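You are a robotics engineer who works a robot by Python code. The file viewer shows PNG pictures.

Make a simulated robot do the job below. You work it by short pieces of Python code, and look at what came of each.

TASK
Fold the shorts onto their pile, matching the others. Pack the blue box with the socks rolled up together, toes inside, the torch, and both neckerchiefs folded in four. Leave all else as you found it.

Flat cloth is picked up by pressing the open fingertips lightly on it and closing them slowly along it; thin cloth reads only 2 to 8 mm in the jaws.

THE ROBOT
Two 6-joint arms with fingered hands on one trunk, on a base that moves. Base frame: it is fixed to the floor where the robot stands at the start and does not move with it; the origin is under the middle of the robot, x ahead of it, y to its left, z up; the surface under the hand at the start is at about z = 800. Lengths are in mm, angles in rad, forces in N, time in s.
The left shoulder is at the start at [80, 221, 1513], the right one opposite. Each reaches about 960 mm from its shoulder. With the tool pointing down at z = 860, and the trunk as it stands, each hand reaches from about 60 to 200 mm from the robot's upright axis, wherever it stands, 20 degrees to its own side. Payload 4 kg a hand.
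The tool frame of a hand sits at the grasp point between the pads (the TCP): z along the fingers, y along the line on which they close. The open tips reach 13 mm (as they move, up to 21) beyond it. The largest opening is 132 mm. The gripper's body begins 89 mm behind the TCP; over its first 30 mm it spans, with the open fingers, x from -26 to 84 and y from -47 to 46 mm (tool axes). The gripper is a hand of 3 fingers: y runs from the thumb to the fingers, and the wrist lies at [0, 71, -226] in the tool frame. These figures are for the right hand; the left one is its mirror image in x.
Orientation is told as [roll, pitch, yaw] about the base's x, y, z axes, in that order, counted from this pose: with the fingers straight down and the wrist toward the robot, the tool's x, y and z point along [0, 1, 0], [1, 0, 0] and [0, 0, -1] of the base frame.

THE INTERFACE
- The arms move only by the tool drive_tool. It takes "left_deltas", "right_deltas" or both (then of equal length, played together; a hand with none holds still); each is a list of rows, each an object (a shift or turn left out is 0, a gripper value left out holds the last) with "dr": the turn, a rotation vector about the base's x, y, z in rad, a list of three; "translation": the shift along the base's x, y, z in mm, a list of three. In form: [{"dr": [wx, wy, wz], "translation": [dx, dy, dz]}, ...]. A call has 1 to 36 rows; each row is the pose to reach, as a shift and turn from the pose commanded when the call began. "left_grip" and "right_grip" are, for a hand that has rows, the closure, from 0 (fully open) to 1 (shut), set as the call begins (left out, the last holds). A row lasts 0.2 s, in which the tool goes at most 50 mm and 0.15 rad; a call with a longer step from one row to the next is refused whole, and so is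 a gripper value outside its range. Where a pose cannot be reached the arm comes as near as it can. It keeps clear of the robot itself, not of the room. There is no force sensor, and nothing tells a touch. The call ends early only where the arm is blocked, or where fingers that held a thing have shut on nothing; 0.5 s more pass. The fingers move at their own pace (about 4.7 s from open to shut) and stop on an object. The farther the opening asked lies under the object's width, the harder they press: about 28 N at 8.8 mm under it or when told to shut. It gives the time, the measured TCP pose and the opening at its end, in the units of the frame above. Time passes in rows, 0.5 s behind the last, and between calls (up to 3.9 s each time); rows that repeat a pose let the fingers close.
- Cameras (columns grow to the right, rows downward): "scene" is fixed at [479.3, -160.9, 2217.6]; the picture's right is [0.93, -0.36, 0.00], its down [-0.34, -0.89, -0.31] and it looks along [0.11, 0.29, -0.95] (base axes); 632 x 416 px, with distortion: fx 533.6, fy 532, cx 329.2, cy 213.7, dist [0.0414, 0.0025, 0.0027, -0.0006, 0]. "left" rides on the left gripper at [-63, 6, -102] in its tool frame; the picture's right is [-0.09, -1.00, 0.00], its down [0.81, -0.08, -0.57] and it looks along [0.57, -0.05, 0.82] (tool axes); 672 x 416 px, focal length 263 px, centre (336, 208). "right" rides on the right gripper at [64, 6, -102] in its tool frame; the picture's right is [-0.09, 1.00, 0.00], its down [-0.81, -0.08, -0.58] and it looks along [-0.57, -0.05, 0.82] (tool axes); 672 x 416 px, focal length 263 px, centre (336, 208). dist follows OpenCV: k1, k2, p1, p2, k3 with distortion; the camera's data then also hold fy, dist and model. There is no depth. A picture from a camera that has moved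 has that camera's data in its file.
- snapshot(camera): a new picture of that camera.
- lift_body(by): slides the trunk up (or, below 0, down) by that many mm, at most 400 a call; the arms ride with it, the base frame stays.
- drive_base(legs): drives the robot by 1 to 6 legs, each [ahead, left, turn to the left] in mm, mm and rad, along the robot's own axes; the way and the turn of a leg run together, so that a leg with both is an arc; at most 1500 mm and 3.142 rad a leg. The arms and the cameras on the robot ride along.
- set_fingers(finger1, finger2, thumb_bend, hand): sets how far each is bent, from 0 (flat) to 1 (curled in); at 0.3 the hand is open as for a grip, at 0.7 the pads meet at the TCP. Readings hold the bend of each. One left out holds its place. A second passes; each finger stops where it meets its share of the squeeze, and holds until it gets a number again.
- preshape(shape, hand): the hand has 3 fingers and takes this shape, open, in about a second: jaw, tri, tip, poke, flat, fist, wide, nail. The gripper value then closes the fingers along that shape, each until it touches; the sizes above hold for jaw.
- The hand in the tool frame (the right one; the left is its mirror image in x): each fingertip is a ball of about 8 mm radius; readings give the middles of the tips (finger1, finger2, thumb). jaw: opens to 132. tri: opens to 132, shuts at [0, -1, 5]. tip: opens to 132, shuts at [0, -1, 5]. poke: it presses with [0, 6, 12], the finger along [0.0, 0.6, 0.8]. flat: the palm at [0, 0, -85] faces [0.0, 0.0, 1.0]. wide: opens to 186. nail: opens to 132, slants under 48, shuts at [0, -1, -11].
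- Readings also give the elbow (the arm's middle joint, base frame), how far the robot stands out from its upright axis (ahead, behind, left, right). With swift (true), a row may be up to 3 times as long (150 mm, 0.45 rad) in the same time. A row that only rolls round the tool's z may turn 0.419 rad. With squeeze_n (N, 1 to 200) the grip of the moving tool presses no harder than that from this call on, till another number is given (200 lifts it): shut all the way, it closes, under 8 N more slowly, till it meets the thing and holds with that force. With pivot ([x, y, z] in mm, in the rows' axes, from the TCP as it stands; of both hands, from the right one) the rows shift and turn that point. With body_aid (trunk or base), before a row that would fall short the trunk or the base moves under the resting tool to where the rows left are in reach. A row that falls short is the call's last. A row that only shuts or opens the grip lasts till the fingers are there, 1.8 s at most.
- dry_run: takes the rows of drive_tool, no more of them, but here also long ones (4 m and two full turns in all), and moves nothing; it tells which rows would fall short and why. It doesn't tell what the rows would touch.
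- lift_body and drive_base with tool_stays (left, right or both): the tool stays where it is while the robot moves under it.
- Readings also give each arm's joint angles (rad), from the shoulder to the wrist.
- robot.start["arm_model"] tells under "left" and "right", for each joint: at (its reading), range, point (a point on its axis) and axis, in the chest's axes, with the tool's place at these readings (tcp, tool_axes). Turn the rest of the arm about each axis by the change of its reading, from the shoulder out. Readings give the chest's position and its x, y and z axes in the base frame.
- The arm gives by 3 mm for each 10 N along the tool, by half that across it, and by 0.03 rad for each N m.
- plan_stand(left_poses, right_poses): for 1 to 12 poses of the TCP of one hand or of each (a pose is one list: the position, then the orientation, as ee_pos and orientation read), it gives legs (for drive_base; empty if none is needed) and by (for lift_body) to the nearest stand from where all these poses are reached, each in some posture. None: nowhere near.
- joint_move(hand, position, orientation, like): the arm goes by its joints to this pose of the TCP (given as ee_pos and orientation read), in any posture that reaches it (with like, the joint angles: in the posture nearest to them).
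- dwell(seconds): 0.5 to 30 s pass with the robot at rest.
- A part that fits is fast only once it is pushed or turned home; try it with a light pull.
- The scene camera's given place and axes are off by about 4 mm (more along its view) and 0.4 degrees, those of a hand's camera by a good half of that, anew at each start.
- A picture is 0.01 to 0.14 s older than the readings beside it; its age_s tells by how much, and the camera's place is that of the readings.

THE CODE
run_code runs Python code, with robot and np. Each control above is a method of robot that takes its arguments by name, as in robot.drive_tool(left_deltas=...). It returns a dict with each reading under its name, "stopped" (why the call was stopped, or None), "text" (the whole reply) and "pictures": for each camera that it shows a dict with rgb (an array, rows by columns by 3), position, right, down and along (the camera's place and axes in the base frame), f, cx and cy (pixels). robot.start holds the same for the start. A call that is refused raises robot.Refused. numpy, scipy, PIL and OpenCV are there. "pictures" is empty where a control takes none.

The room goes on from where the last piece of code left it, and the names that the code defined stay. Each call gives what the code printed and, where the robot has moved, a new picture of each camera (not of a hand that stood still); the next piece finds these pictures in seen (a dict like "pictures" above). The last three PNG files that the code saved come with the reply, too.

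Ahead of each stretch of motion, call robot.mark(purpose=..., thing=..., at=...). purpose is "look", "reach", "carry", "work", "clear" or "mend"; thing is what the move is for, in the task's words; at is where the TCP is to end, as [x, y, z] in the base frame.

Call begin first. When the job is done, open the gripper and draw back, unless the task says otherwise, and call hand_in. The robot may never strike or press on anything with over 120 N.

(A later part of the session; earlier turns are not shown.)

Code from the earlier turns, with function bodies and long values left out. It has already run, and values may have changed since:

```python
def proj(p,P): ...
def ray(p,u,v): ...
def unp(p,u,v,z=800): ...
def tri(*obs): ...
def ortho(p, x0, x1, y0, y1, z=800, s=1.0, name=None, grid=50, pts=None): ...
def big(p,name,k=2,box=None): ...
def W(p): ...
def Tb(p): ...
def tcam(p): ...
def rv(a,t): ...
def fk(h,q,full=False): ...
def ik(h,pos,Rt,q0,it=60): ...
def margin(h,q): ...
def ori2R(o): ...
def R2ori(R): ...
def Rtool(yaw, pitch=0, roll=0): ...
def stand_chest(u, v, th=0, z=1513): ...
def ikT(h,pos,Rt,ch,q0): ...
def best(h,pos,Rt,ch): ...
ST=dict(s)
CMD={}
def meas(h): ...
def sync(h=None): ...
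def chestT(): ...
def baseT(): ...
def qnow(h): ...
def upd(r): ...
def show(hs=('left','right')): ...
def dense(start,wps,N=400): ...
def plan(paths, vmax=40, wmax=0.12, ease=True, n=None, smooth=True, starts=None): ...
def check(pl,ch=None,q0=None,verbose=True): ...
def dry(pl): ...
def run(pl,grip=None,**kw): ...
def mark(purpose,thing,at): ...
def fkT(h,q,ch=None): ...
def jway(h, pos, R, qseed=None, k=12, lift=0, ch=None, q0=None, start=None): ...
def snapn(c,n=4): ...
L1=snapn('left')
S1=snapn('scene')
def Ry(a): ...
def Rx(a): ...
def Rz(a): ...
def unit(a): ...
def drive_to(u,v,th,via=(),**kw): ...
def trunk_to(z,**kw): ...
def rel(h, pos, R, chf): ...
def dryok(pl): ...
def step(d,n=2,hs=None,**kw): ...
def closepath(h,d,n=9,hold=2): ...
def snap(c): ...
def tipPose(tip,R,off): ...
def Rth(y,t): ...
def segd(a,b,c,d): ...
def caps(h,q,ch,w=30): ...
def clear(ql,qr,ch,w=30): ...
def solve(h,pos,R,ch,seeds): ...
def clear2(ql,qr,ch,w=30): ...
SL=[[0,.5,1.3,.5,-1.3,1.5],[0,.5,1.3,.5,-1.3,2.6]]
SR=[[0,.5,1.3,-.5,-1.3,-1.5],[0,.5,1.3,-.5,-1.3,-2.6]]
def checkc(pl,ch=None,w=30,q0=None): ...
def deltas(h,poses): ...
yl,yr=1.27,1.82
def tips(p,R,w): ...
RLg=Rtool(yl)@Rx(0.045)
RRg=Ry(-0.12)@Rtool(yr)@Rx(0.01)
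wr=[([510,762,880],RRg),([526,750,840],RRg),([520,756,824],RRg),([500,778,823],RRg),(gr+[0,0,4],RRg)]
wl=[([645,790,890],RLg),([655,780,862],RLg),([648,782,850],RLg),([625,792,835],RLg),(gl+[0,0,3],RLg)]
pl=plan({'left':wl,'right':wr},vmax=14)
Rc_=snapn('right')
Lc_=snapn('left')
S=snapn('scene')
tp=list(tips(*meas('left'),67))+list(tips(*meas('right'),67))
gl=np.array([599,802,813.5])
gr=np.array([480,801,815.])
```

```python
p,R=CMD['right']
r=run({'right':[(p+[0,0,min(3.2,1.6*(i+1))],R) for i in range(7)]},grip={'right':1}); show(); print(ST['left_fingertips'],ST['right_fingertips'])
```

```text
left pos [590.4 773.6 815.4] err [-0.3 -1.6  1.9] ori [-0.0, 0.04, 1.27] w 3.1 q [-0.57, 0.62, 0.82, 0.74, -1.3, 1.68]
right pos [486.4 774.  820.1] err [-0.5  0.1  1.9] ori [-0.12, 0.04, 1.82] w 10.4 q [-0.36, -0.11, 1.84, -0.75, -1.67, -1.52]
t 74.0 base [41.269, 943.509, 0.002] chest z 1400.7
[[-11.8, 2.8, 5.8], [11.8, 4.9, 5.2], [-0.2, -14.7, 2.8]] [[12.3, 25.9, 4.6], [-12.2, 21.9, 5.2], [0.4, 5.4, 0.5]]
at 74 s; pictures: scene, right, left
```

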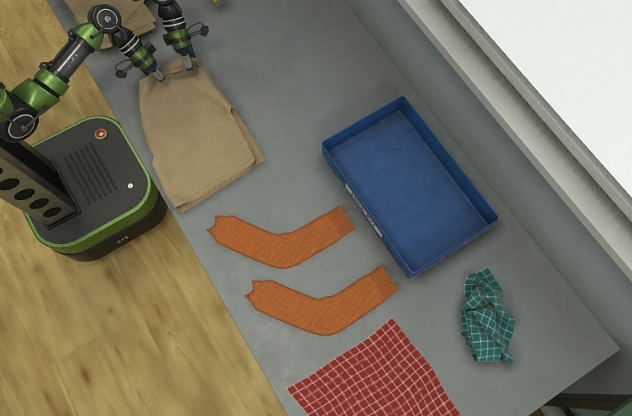

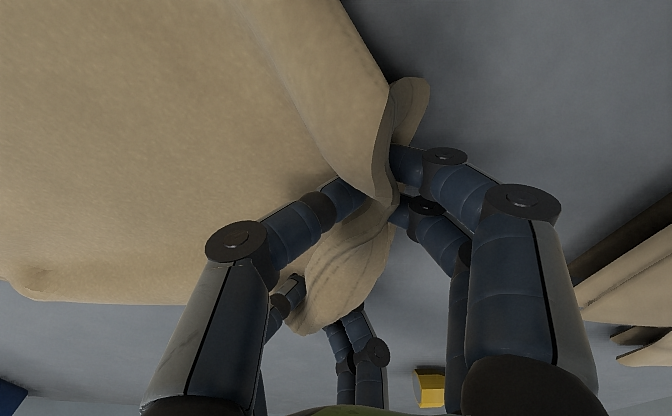

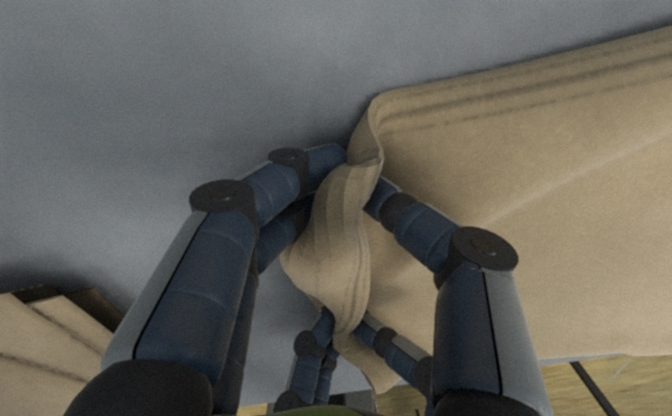

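```python
pLf=CMD['left'][0]; pr=CMD['right'][0]
wl=[(pLf+[0,-5,60],RLg),(pLf+[0,-12,135],Ry(-0.12)@Rz(0.15)@RLg)]
wr=[(pr+[0,-12,57],RRg),(pr+[0,-40,131],Ry(-0.12)@Rz(0.15)@RRg)]
pl=plan({'left':wl,'right':wr},vmax=20); check(pl); checkc(pl,w=10)
if dryok(pl):
    mark('carry','shorts',[590,1092,1275]); r=run(pl); show(); print(ST['left_fingertips'],ST['right_fingertips'])
    S=snapn('scene',2); big(S,'a.png',5,(90,0,310,230))
```

```text
left rows 9 min margin 0.56 at 8 max dq 0.10 err 0.0000 q end [-0.61, 0.54, 1.35, 0.6, -1.45, 2.05] low elbow [ 300.6 1036.4 1099.1]
right rows 9 min margin 0.24 at 3 max dq 0.07 err 0.0000 q end [-0.25, -0.15, 2.24, -0.74, -1.68, -1.88] low elbow [ 116.8  723.5 1024. ]
clear (-7, 'fore', 'wrist', 0)
left pos [590.  763.3 948.4] err [-0.7  0.  -0.1] ori [-0.12, 0.03, 1.42] w 3.0 q [-0.62, 0.53, 1.38, 0.59, -1.46, 2.06]
right pos [486.9 733.3 949.2] err [-0.  -0.6  0. ] ori [-0.23, 0.08, 1.96] w 10.1 q [-0.25, -0.16, 2.26, -0.74, -1.68, -1.88]
t 77.1 base [41.269, 943.509, 0.002] chest z 1400.6
[[-11.8, 2.8, 5.8], [11.8, 4.9, 5.2], [-0.2, -14.7, 2.8]] [[11.7, 25.7, 2.7], [-12.2, 21.9, 5.2], [-0.2, 5.0, -0.2]]
at 77 s; pictures: scene, right, left, a.png
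```

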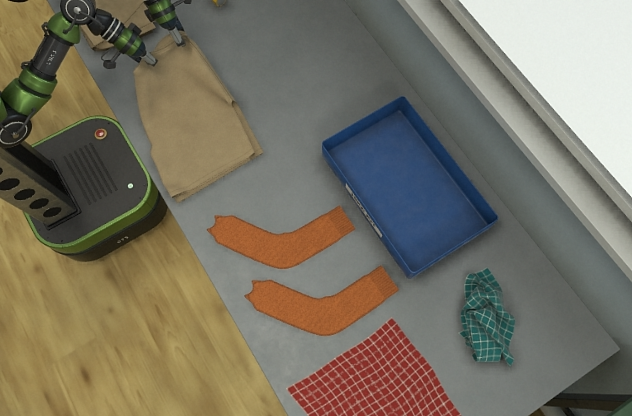

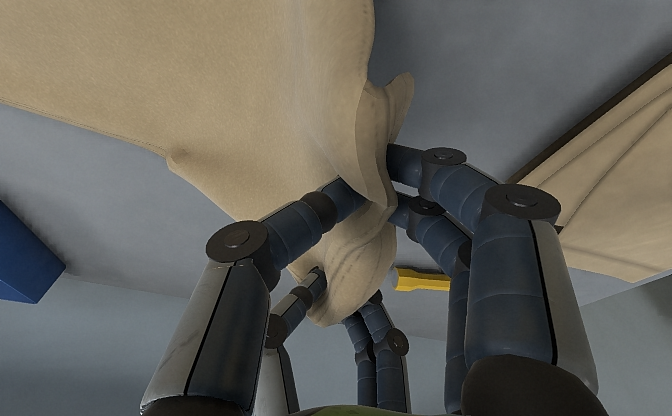

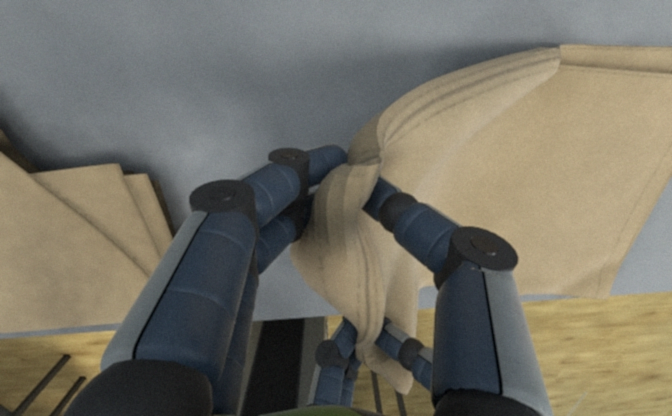

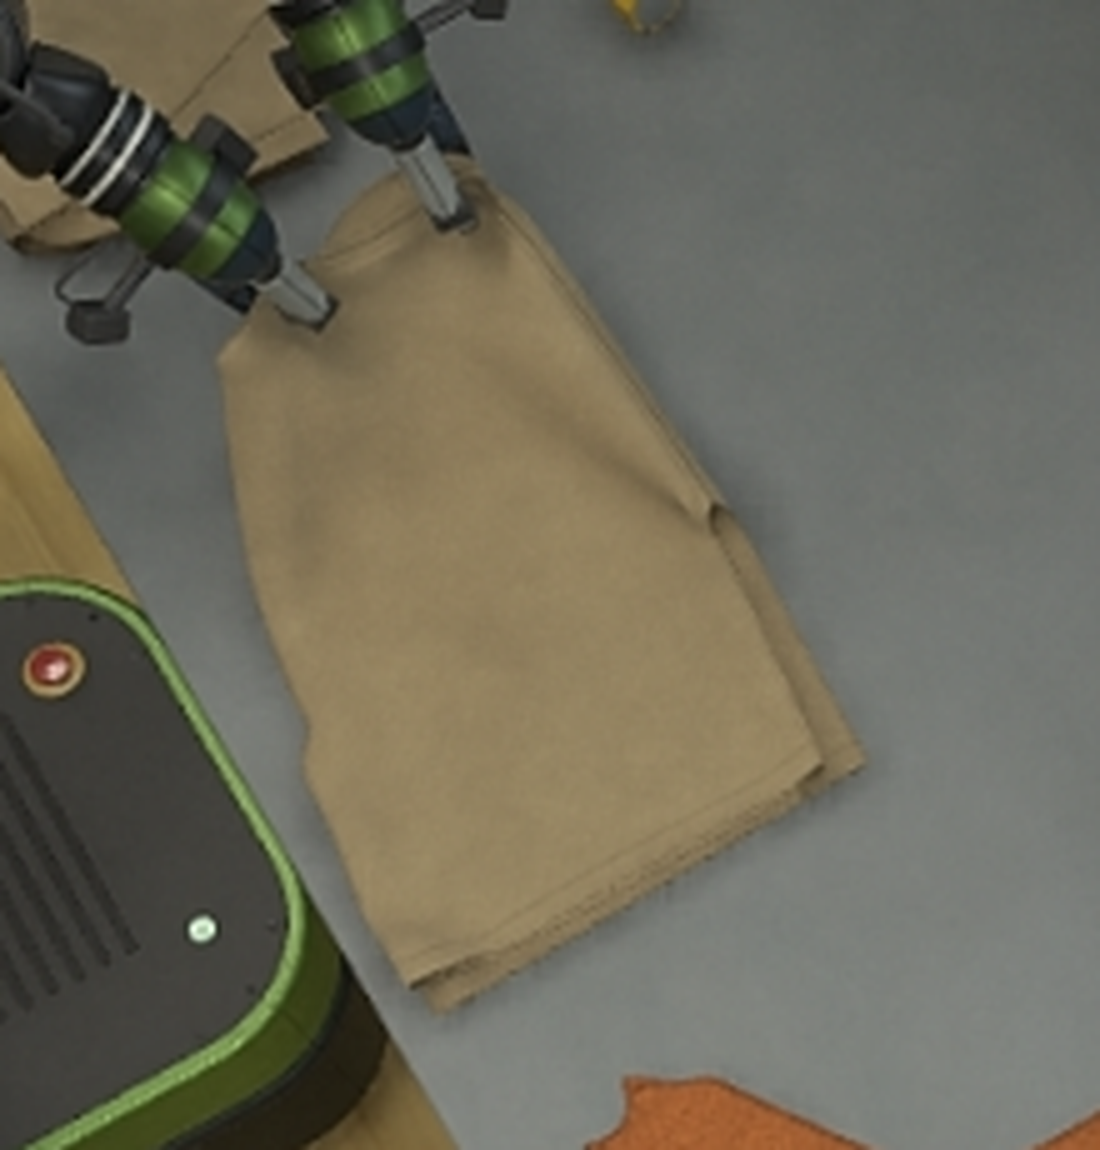

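```python
Ld=snapn('left'); Rd=snapn('right')
for z in(815,825,835):
    print(z,'hem corner top',unp(L1,490-1053/5,400-490/5,z),unp(S1,462/3,67/3,z),'|',unp(Ld,121,164,z),'waist near',unp(L1,490-955/5,400-335/5,z),'waist far',unp(L1,490-665/5,400-212/5,z),'fold left',unp(L1,490-265/5,400-440/5,z))
print(tri((L1,490-1053/5,400-490/5),(Ld,121,164)),tri((L1,490-1077/5,400-530/5),(Ld,149,174)))
OFF={'left':np.array([0,-7,7.]),'right':np.array([0,13,6.])}
for h in OFF: print(h,CMD[h][0]+CMD[h][1]@OFF[h])
def pair(c,az,tilt,sep=103,dyl=-0.37,dyr=0.05,lean=0.0):
    # c: middle between the pinches; az: turn about z since the grasp; tilt about v
    e=unit(az); out={}
    for h,sg,dy,ln in(('left',1,dyl,0),('right',-1,dyr,-lean)):
        R=Ry(tilt)@Rz(az)@Ry(ln)@Rtool(np.pi/2+dy); out[h]=(np.array(c,float)+sg*e*sep/2-R@OFF[h],R)
    return out
for b,z0 in(((41,943,0),1490),((41,943,0),1520),((-50,1060,0),1520),((-50,1060,0),1560),((-30,1020,0),1540)):
    ch=stand_chest(*b,z0); o=[]
    for c,tl in(([585,1155,1245],-0.45),([470,1155,1130],-0.4),([365,1155,1025],-0.25),([460,1155,930],0.0),([550,1155,842],0.3)):
        P=pair(c,np.pi/2,tl,dyl=-0.5,dyr=-0.12); m1,q1=solve('left',*P['left'],ch,SL); m2,q2=solve('right',*P['right'],ch,SR); o.append('%.2f %.2f c%d'%(m1,m2,clear(q1,q2,ch,10)))
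    print(b,z0,o)
```

```text
815 hem corner top [573.8 965.9 815. ] [561.3 956.8 815. ] | [572.7 960.  815. ] waist near [ 645.4 1070.3  815. ] waist far [ 641.8 1260.1  815. ] fold left [ 374.3 1254.1  815. ]
825 hem corner top [560.9 959.4 825. ] [560.5 948.2 825. ] | [575.6 951.9 825. ] waist near [ 630.4 1060.8  825. ] waist far [ 626.9 1245.1  825. ] fold left [ 367.1 1239.3  825. ]
835 hem corner top [547.9 952.8 835. ] [559.6 939.6 835. ] | [578.5 943.8 835. ] waist near [ 615.4 1051.2  835. ] waist far [ 612.  1230.2  835. ] fold left [ 359.8 1224.5  835. ]
(array([572.3, 963.4, 814.6]), [1.1372755805720742, 3.1374995953921085]) (array([559.9, 942.8, 812. ]), [0.8405757277559002, 2.0942124631177754])
left [590.4 756.  941.7]
right [483.4 745.9 942.3]
(41, 943, 0) 1490 ['0.11 0.47 c9', '-0.02 0.43 c9', '0.05 0.35 c7', '0.49 0.61 c9', '0.55 0.43 c9']
(41, 943, 0) 1520 ['0.14 0.51 c9', '0.04 0.47 c9', '0.13 0.40 c6', '0.57 0.68 c9', '0.58 -9.00 c331']
(-50, 1060, 0) 1520 ['0.25 0.38 c9', '0.22 0.55 c9', '0.24 0.56 c9', '0.30 0.68 c9', '0.37 -9.00 c330']
(-50, 1060, 0) 1560 ['0.28 0.44 c9', '0.30 0.61 c9', '0.29 0.65 c9', '0.34 0.75 c9', '0.46 -9.00 c330']
(-30, 1020, 0) 1540 ['0.32 0.47 c9', '0.21 0.62 c9', '0.25 0.61 c9', '0.44 0.81 c9', '0.47 -9.00 c331']
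at 77 s; pictures: none, as the robot has not moved
```

```python
def seq(L):
    Ps=[pair(*a[:3],**(a[3] if len(a)>3 else {})) for a in L]; return {h:[P[h] for P in Ps] for h in('left','right')}
dz=85
ch=(chestT()[0]+[0,0,dz],chestT()[1]); st={h:(CMD[h][0]+[0,0,dz],CMD[h][1]) for h in CMD}
k=dict(dyl=-0.42,dyr=-0.08,sep=105)
carry=[([545,750,1130],0.3,-0.3,dict(dyl=-0.33,dyr=0.15,lean=0.08,sep=105)),([560,790,1240],0.6,-0.5,dict(dyl=-0.38,dyr=0.05,lean=0.04,sep=105)),([590,960,1262],1.2,-0.6,k),([590,1162,1255],np.pi/2,-0.6,k)]
lay1=[([575,1162,1222],np.pi/2,-0.6,k),([470,1162,1130],np.pi/2,-0.55,k),([371,1162,1025],np.pi/2,-0.33,k)]
lay2=[([465,1162,930],np.pi/2,0.0,k),([560,1162,838],np.pi/2,0.28,k)]
q={h:qnow(h) for h in CMD}
for L in(carry,lay1,lay2):
    pl=plan(seq(L),starts=st,vmax=25,wmax=0.08); checkc(pl,ch,10,q); q=check(pl,ch,q); st={h:pl[h][-1] for h in pl}
```

```text
clear (9, 'wrist', 'wrist', 16)
left rows 28 min margin 0.08 at 25 max dq 0.07 err 0.0000 q end [0.28, 0.17, 2.48, 0.53, -1.45, 2.64] low elbow [ 213.2 1192.7 1123. ]
right rows 28 min margin -0.02 at 9 max dq 0.06 err 0.0000 q end [-0.92, 0.55, 1.84, -0.94, -1.41, -2.49] low elbow [ 120.7  723.9 1108.7]
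clear (5, 'fore', 'wrist', 14)
left rows 15 min margin -0.02 at 7 max dq 0.08 err 0.0000 q end [0.63, -0.67, 2.5, 0.81, -1.23, 2.01] low elbow [ 124.3 1167.5 1109.4]
right rows 15 min margin 0.41 at 14 max dq 0.05 err 0.0000 q end [-1.26, 0.12, 1.88, -0.98, -1.6, -2.03] low elbow [ 143.2  802.3 1118.1]
clear (8, 'fore', 'wrist', 0)
left rows 13 min margin 0.08 at 0 max dq 0.13 err 0.0001 q end [0.18, 0.18, 1.37, 0.35, -1.25, 2.52] low elbow [ 129.1 1167.9 1109.5]
right rows 13 min margin 0.13 at 12 max dq 0.35 err 0.0088 q end [-0.71, 0.89, 0.16, -0.43, -0.81, -2.09] low elbow [ 145.9  803.6 1118.6]
at 77 s; pictures: none, as the robot has not moved
```

```python
def bestTilt(c,az,kw,ch,ts=np.arange(-1.0,0.45,0.1)):
    o=[]
    for t in ts:
        P=pair(c,az,t,**kw); m1,q1=solve('left',*P['left'],ch,SL); m2,q2=solve('right',*P['right'],ch,SR); o.append((round(min(m1,m2),2),round(float(t),1),round(m1,2),round(m2,2)))
    return max(o)
for a in carry[:2]+[([600,900,1262],1.1,-0.6,k),([640,1035,1255],np.pi/2,-0.6,k)]: print(a[0],bestTilt(a[0],a[1],a[3],ch))
for b in((-10,1070,0),(-30,1090,0),(0,1100,0)):
    c2=stand_chest(*b,1485); print(b,[bestTilt(a[0],a[1],a[3],c2) for a in lay1+lay2[:1]],bestTilt(lay2[1][0],np.pi/2,k,c2,[0.28]))
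```

```text
[545, 750, 1130] (0.15, -0.2, 0.41, 0.15)
[560, 790, 1240] (0.02, -0.4, 0.32, 0.02)
[600, 900, 1262] (0.22, -0.4, 0.33, 0.22)
[640, 1035, 1255] (0.18, -0.6, 0.18, 0.32)
(-10, 1070, 0) [(0.18, -1.0, 0.18, 0.47), (0.17, -1.0, 0.17, 0.45), (0.33, -1.0, 0.33, 0.56), (0.46, -0.7, 0.46, 0.86)] (0.21, 0.3, 0.21, 0.53)
(-30, 1090, 0) [(0.24, -1.0, 0.24, 0.48), (0.1, -0.5, 0.1, 0.37), (0.41, -1.0, 0.41, 0.61), (0.7, -0.8, 0.7, 0.9)] (0.18, 0.3, 0.18, 0.49)
(0, 1100, 0) [(0.17, -1.0, 0.17, 0.39), (0.03, -0.3, 0.03, 0.33), (0.37, -1.0, 0.37, 0.56), (0.65, -0.8, 0.65, 0.84)] (0.14, 0.3, 0.14, 0.47)
at 77 s; pictures: none, as the robot has not moved
```

```python
B2=(-35,1080,0.0); sh=np.array([41-B2[0],943.5-B2[1],0])
carry=[([590,752,1130],0.3,-0.25,dict(dyl=-0.33,dyr=0.15,lean=0.08,sep=105)),([635,810,1235],0.65,-0.45,dict(dyl=-0.38,dyr=0.05,lean=0.04,sep=105)),([660,910,1255],1.15,-0.5,k),(np.array([590,1162,1250])+sh,np.pi/2,-0.55,k)]
lay1=[([575,1162,1218],np.pi/2,-0.55,k),([470,1162,1128],np.pi/2,-0.5,k),([371,1162,1025],np.pi/2,-0.33,k)]
st={h:(CMD[h][0]+[0,0,dz],CMD[h][1]) for h in CMD}; q={h:qnow(h) for h in CMD}
pl=plan(seq(carry),starts=st,vmax=25,wmax=0.08); checkc(pl,ch,10,q); q=check(pl,ch,q); st={h:(pl[h][-1][0]-sh,pl[h][-1][1]) for h in pl}
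c2=stand_chest(*B2,1485)
for L in(lay1,lay2):
    pl=plan(seq(L),starts=st,vmax=25,wmax=0.08); checkc(pl,c2,10,q); q=check(pl,c2,q); st={h:pl[h][-1] for h in pl}
```

```text
clear (9, 'wrist', 'wrist', 16)
left rows 23 min margin 0.16 at 22 max dq 0.07 err 0.0000 q end [-0.15, 0.32, 2.25, 0.13, -1.36, 2.84] low elbow [ 270.7 1142.  1143.1]
right rows 23 min margin 0.22 at 8 max dq 0.05 err 0.0000 q end [-0.59, 0.5, 1.97, -0.63, -1.34, -2.7] low elbow [ 119.3  723.6 1108.7]
clear (9, 'wrist', 'wrist', 0)
left rows 15 min margin 0.04 at 14 max dq 0.07 err 0.0000 q end [-0.3, -0.5, 2.43, 0.02, -0.92, 2.96] low elbow [  45.4 1302.2 1108.4]
right rows 15 min margin 0.31 at 0 max dq 0.05 err 0.0000 q end [-0.92, -0.11, 2.14, -0.81, -1.37, -2.25] low elbow [  48.4  860.2 1108.2]
clear (9, 'wrist', 'wrist', 0)
left rows 13 min margin 0.05 at 0 max dq 0.16 err 0.0001 q end [-0.11, 0.38, 1.1, 0.25, -1.09, 2.8] low elbow [  43.6 1302.4 1108.4]
right rows 13 min margin 0.45 at 0 max dq 0.22 err 0.0001 q end [-0.45, 0.68, 0.58, -0.28, -0.92, -2.48] low elbow [  49.   861.  1108.2]
at 77 s; pictures: none, as the robot has not moved
```

```python
k=dict(dyl=-0.55,dyr=-0.1,sep=104)
carry[2]=(carry[2][0],1.15,-0.5,dict(dyl=-0.47,dyr=-0.05,sep=104)); carry[3]=(carry[3][0],np.pi/2,-0.55,k)
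mark('carry','shorts',[590,1110,1255])
r=trunk_to(1485); snap('scene'); sync(); show()
pl=plan(seq(carry),vmax=25,wmax=0.08); check(pl); checkc(pl,w=10)
if dryok(pl):
    r=run(pl); show()
```

```text
left pos [ 590.2  762.9 1031.9] err [0. 0. 0.] ori [-0.11, 0.03, 1.42] w 3.0 q [-0.62, 0.53, 1.37, 0.59, -1.46, 2.06]
right pos [ 486.8  733.6 1032.4] err [0. 0. 0.] ori [-0.23, 0.08, 1.96] w 10.0 q [-0.25, -0.16, 2.26, -0.74, -1.68, -1.88]
t 78.8 base [41.171, 943.528, 0.002] chest z 1485.1
left rows 22 min margin 0.29 at 21 max dq 0.07 err 0.0000 q end [-0.13, 0.34, 2.24, 0.23, -1.4, 2.71] low elbow [ 275.4 1145.2 1144.4]
right rows 22 min margin 0.22 at 8 max dq 0.05 err 0.0000 q end [-0.59, 0.5, 1.97, -0.64, -1.35, -2.68] low elbow [ 118.1  723.3 1108.2]
clear (13, 'wrist', 'wrist', 14)
left pos [ 658.5 1082.5 1253.2] err [1.2 1.3 0.4] ori [-0.32, 0.46, 2.52] w 3.2 q [-0.14, 0.34, 2.26, 0.21, -1.41, 2.72]
right pos [ 673.8  974.8 1262.9] err [-0.1  2.6  1. ] ori [-0.06, 0.55, 3.03] w 9.5 q [-0.6, 0.49, 1.99, -0.65, -1.36, -2.68]
t 84.0 base [41.269, 943.509, 0.002] chest z 1485.1
at 84 s; pictures: scene, right, left
```

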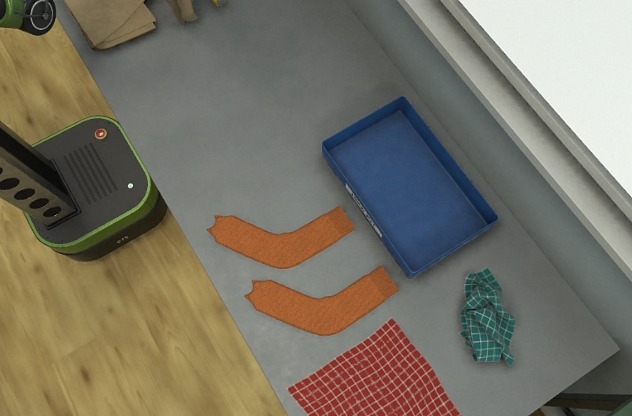

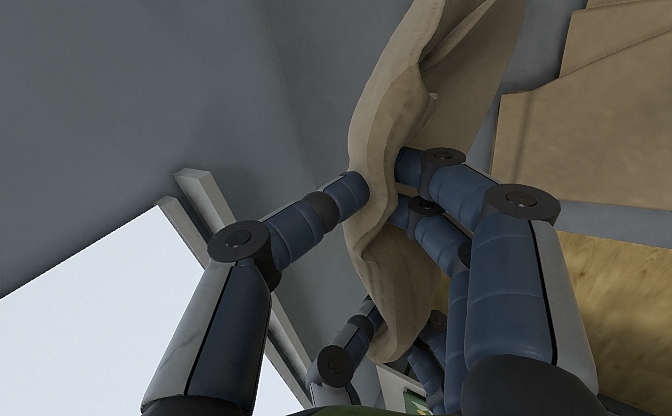

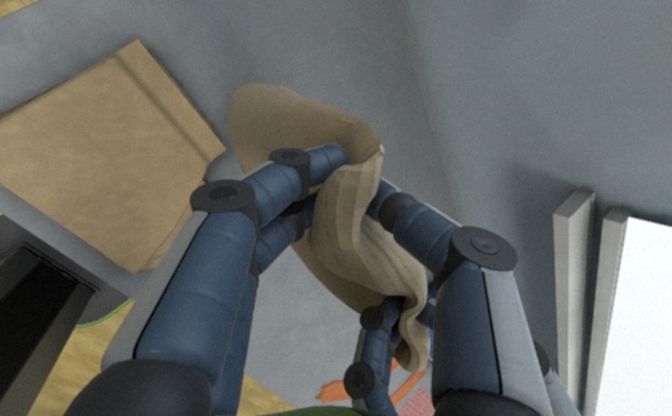

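```python
Le=snapn('left'); Re=snapn('right'); S=snapn('scene')
ortho(Le,300,750,850,1330,z=818,name='o1.png',s=2); big(Re,'o2.png',3,(330,0,672,300)); big(S,'a.png',8,(60,0,250,80))
```

```text
at 87 s; pictures: o1.png, o2.png, a.png
```

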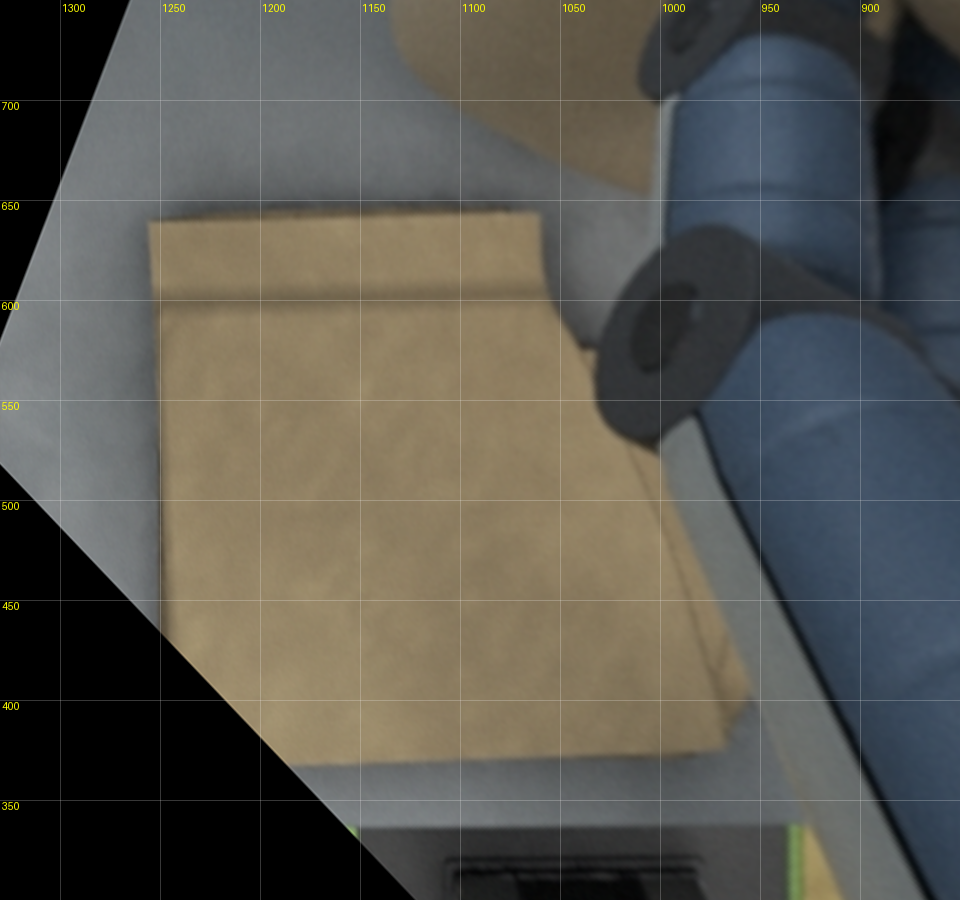

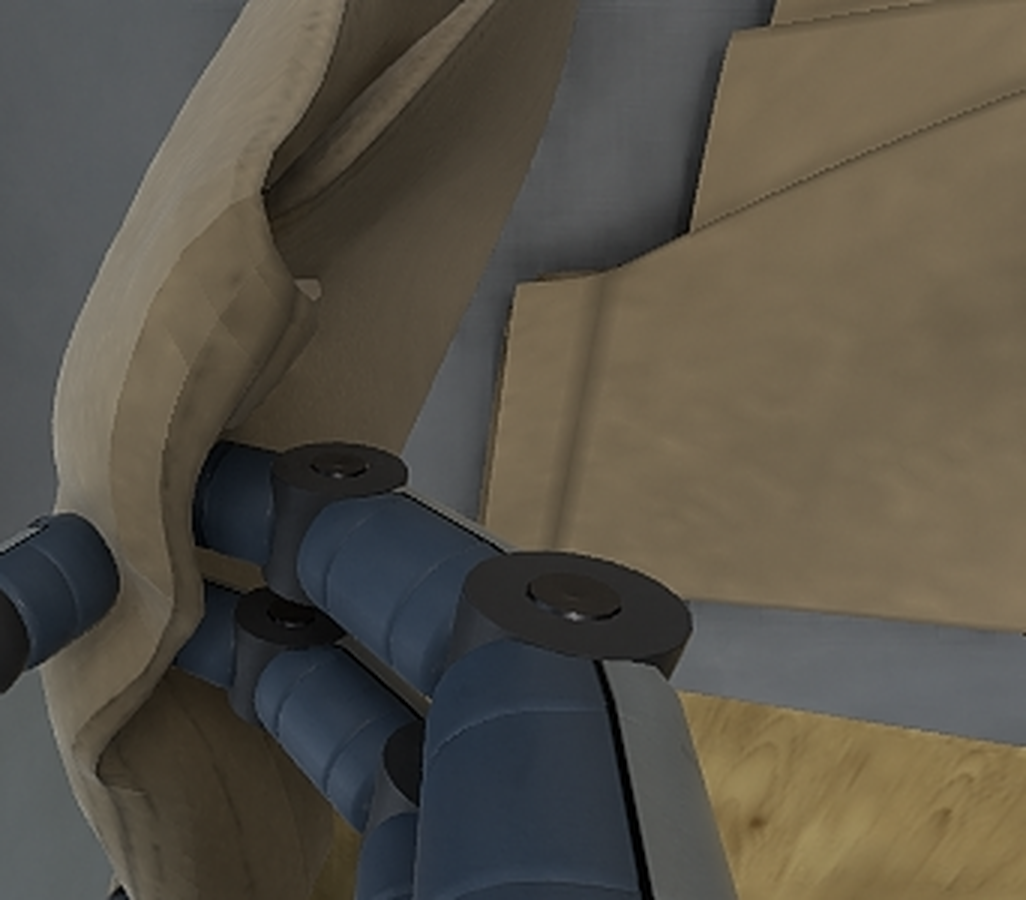

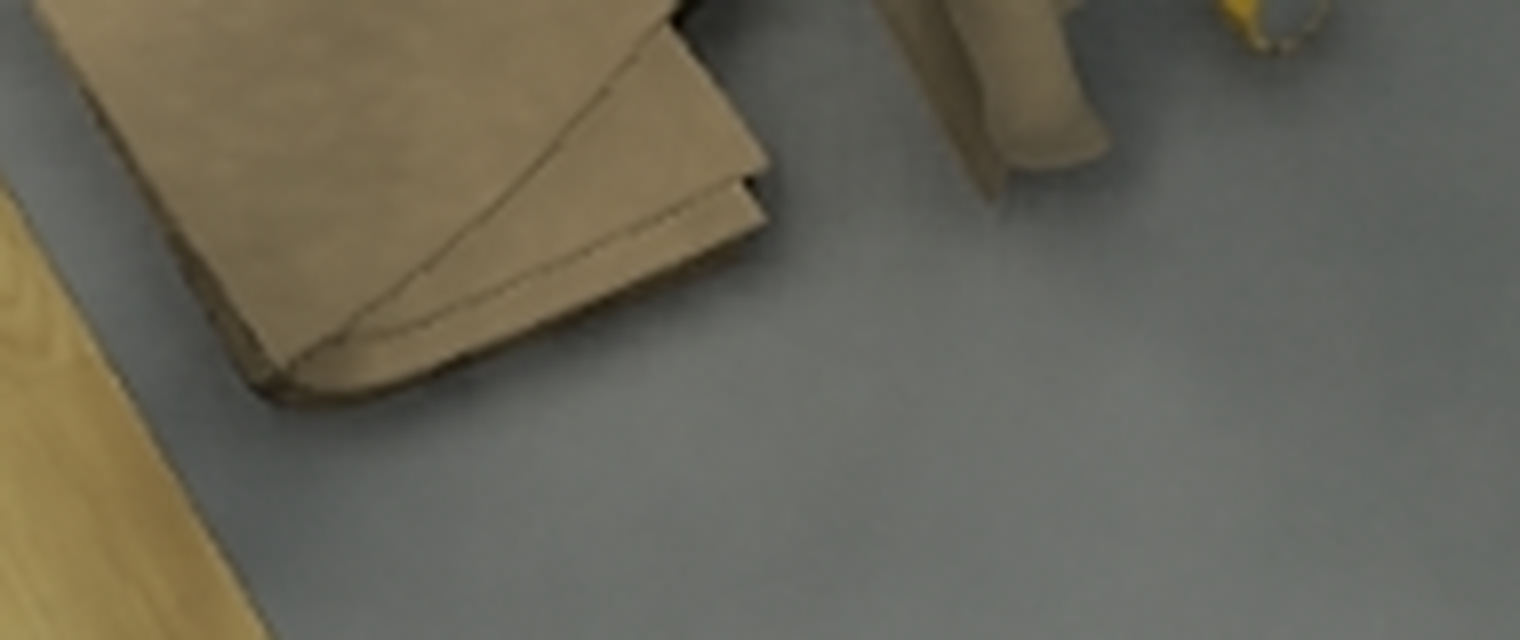

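```python
for z in(820,850,880): print(z,unp(S,184.5,25.5,z),unp(S,198.8,19,z))
r=drive_to(*B2); snap('scene'); sync(); show()
Le=snapn('left'); Re=snapn('right'); S=snapn('scene'); big(S,'a.png',8,(60,0,250,80)); big(Le,'o1.png',2); big(Re,'o2.png',2)
```

```text
820 [635.  892.8 820. ] [683.7 890.6 820. ]
850 [630.7 868.2 850. ] [678.4 866.1 850. ]
880 [626.5 843.6 880. ] [673.1 841.5 880. ]
left pos [ 583.7 1211.5 1253.1] err [0. 0. 0.] ori [-0.32, 0.46, 2.52] w 3.2 q [-0.14, 0.33, 2.26, 0.22, -1.41, 2.71]
right pos [ 599.3 1103.1 1262.4] err [0. 0. 0.] ori [-0.06, 0.55, 3.02] w 9.5 q [-0.6, 0.49, 1.99, -0.65, -1.36, -2.68]
t 89.6 base [-33.986, 1077.123, 0.0] chest z 1485.1
at 90 s; pictures: scene, right, left, a.png, o1.png, o2.png
```

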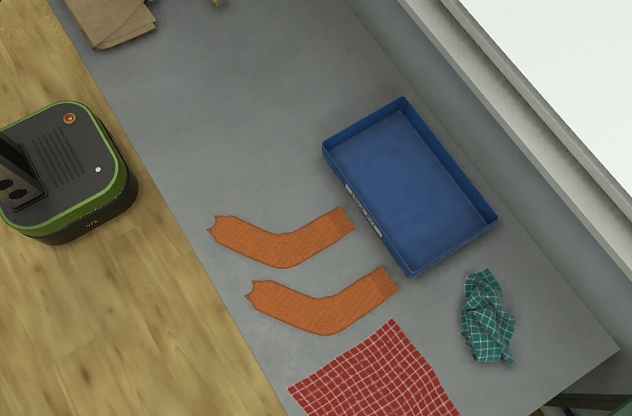

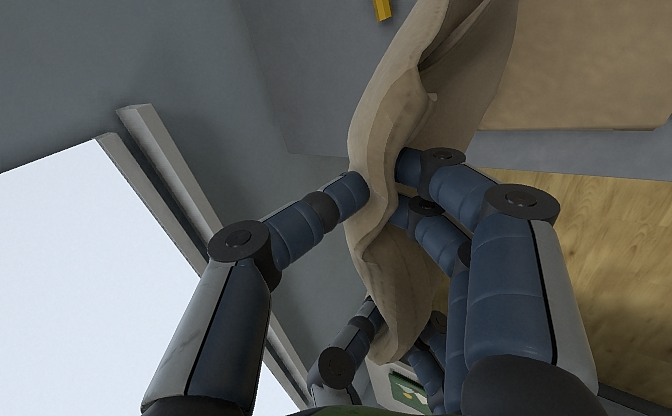

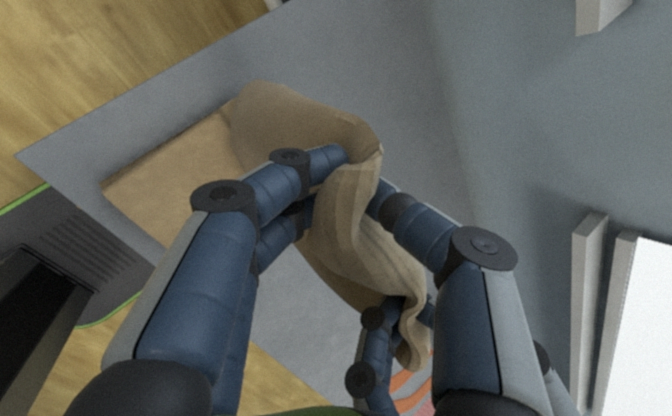

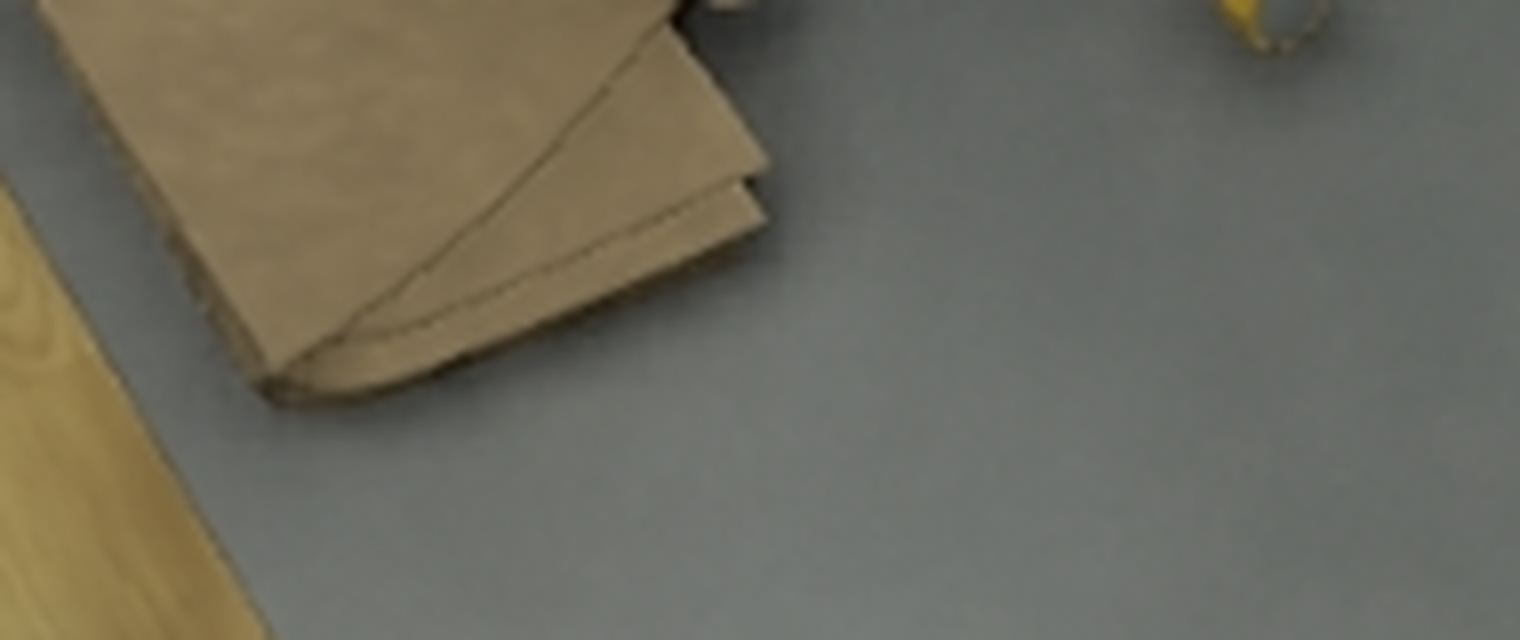

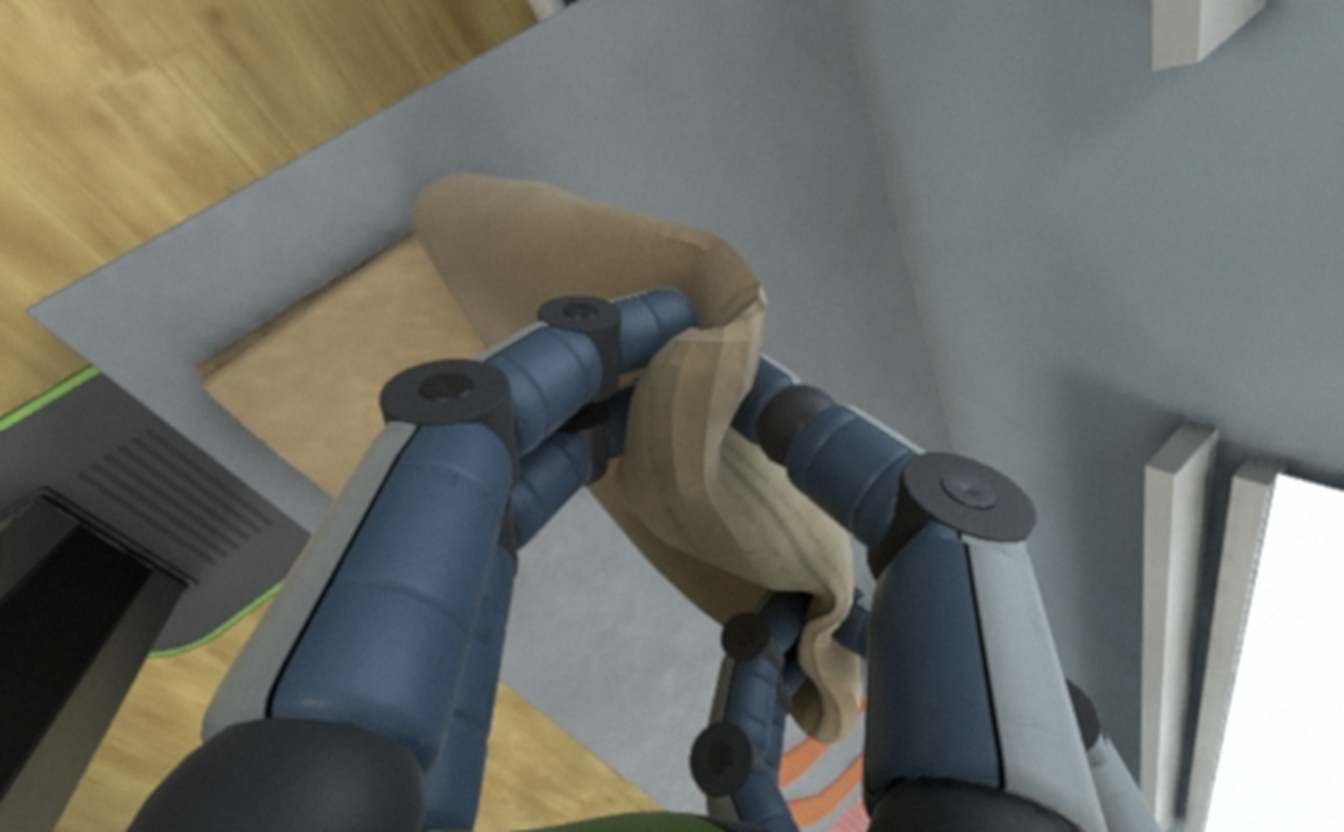

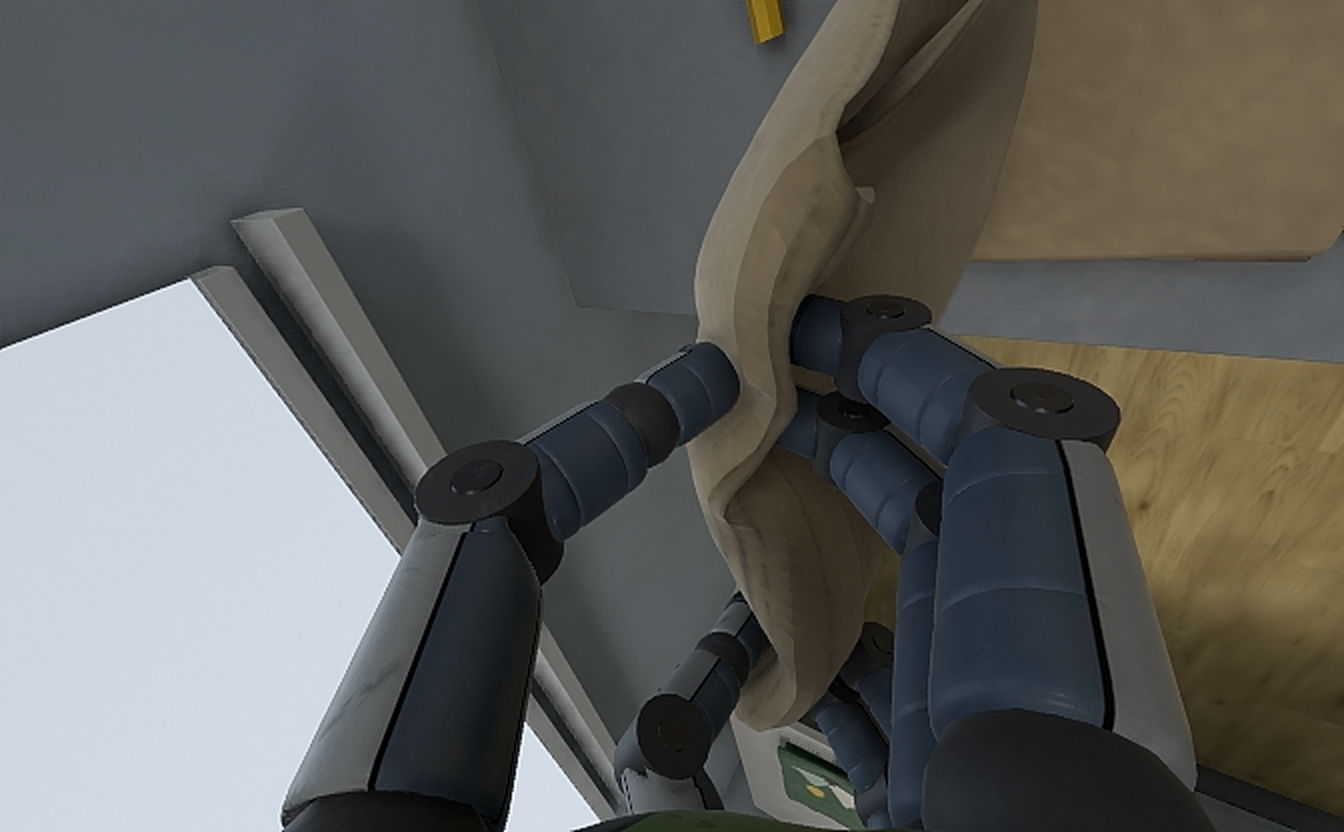

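```python
lay1=[([592,1158,1222],np.pi/2,-0.55,k),([535,1158,1172],np.pi/2,-0.53,k),([470,1158,1120],np.pi/2,-0.5,k)]
pl=plan(seq(lay1),vmax=14); check(pl)
if dryok(pl):
    mark('work','shorts',[560,1110,845]); r=run(pl); show()
    Le=snapn('left'); Re=snapn('right'); S=snapn('scene'); big(S,'a.png',8,(40,0,230,80)); ortho(Le,300,750,850,1330,z=820,name='o1.png',s=2); ortho(Re,300,750,850,1330,z=820,name='o2.png',s=2)
```

```text
left rows 16 min margin 0.14 at 15 max dq 0.04 err 0.0001 q end [-0.18, -0.18, 2.42, 0.21, -1.11, 2.69] low elbow [  45.1 1296.2 1108.5]
right rows 16 min margin 0.33 at 0 max dq 0.03 err 0.0001 q end [-0.77, 0.1, 2.13, -0.8, -1.3, -2.43] low elbow [  97.9  907.5 1116.1]
left pos [ 461.2 1214.4 1123.9] err [-0.3  0.7  0.6] ori [-0.28, 0.42, 2.53] w 3.2 q [-0.18, -0.19, 2.43, 0.2, -1.11, 2.69]
right pos [ 477.4 1105.7 1131.9] err [-1.1  1.   0.4] ori [-0.05, 0.51, 3.03] w 9.4 q [-0.78, 0.09, 2.14, -0.82, -1.3, -2.43]
t 96.6 base [-33.986, 1077.123, 0.0] chest z 1485.1
at 97 s; pictures: scene, right, left, a.png, o1.png, o2.png
```

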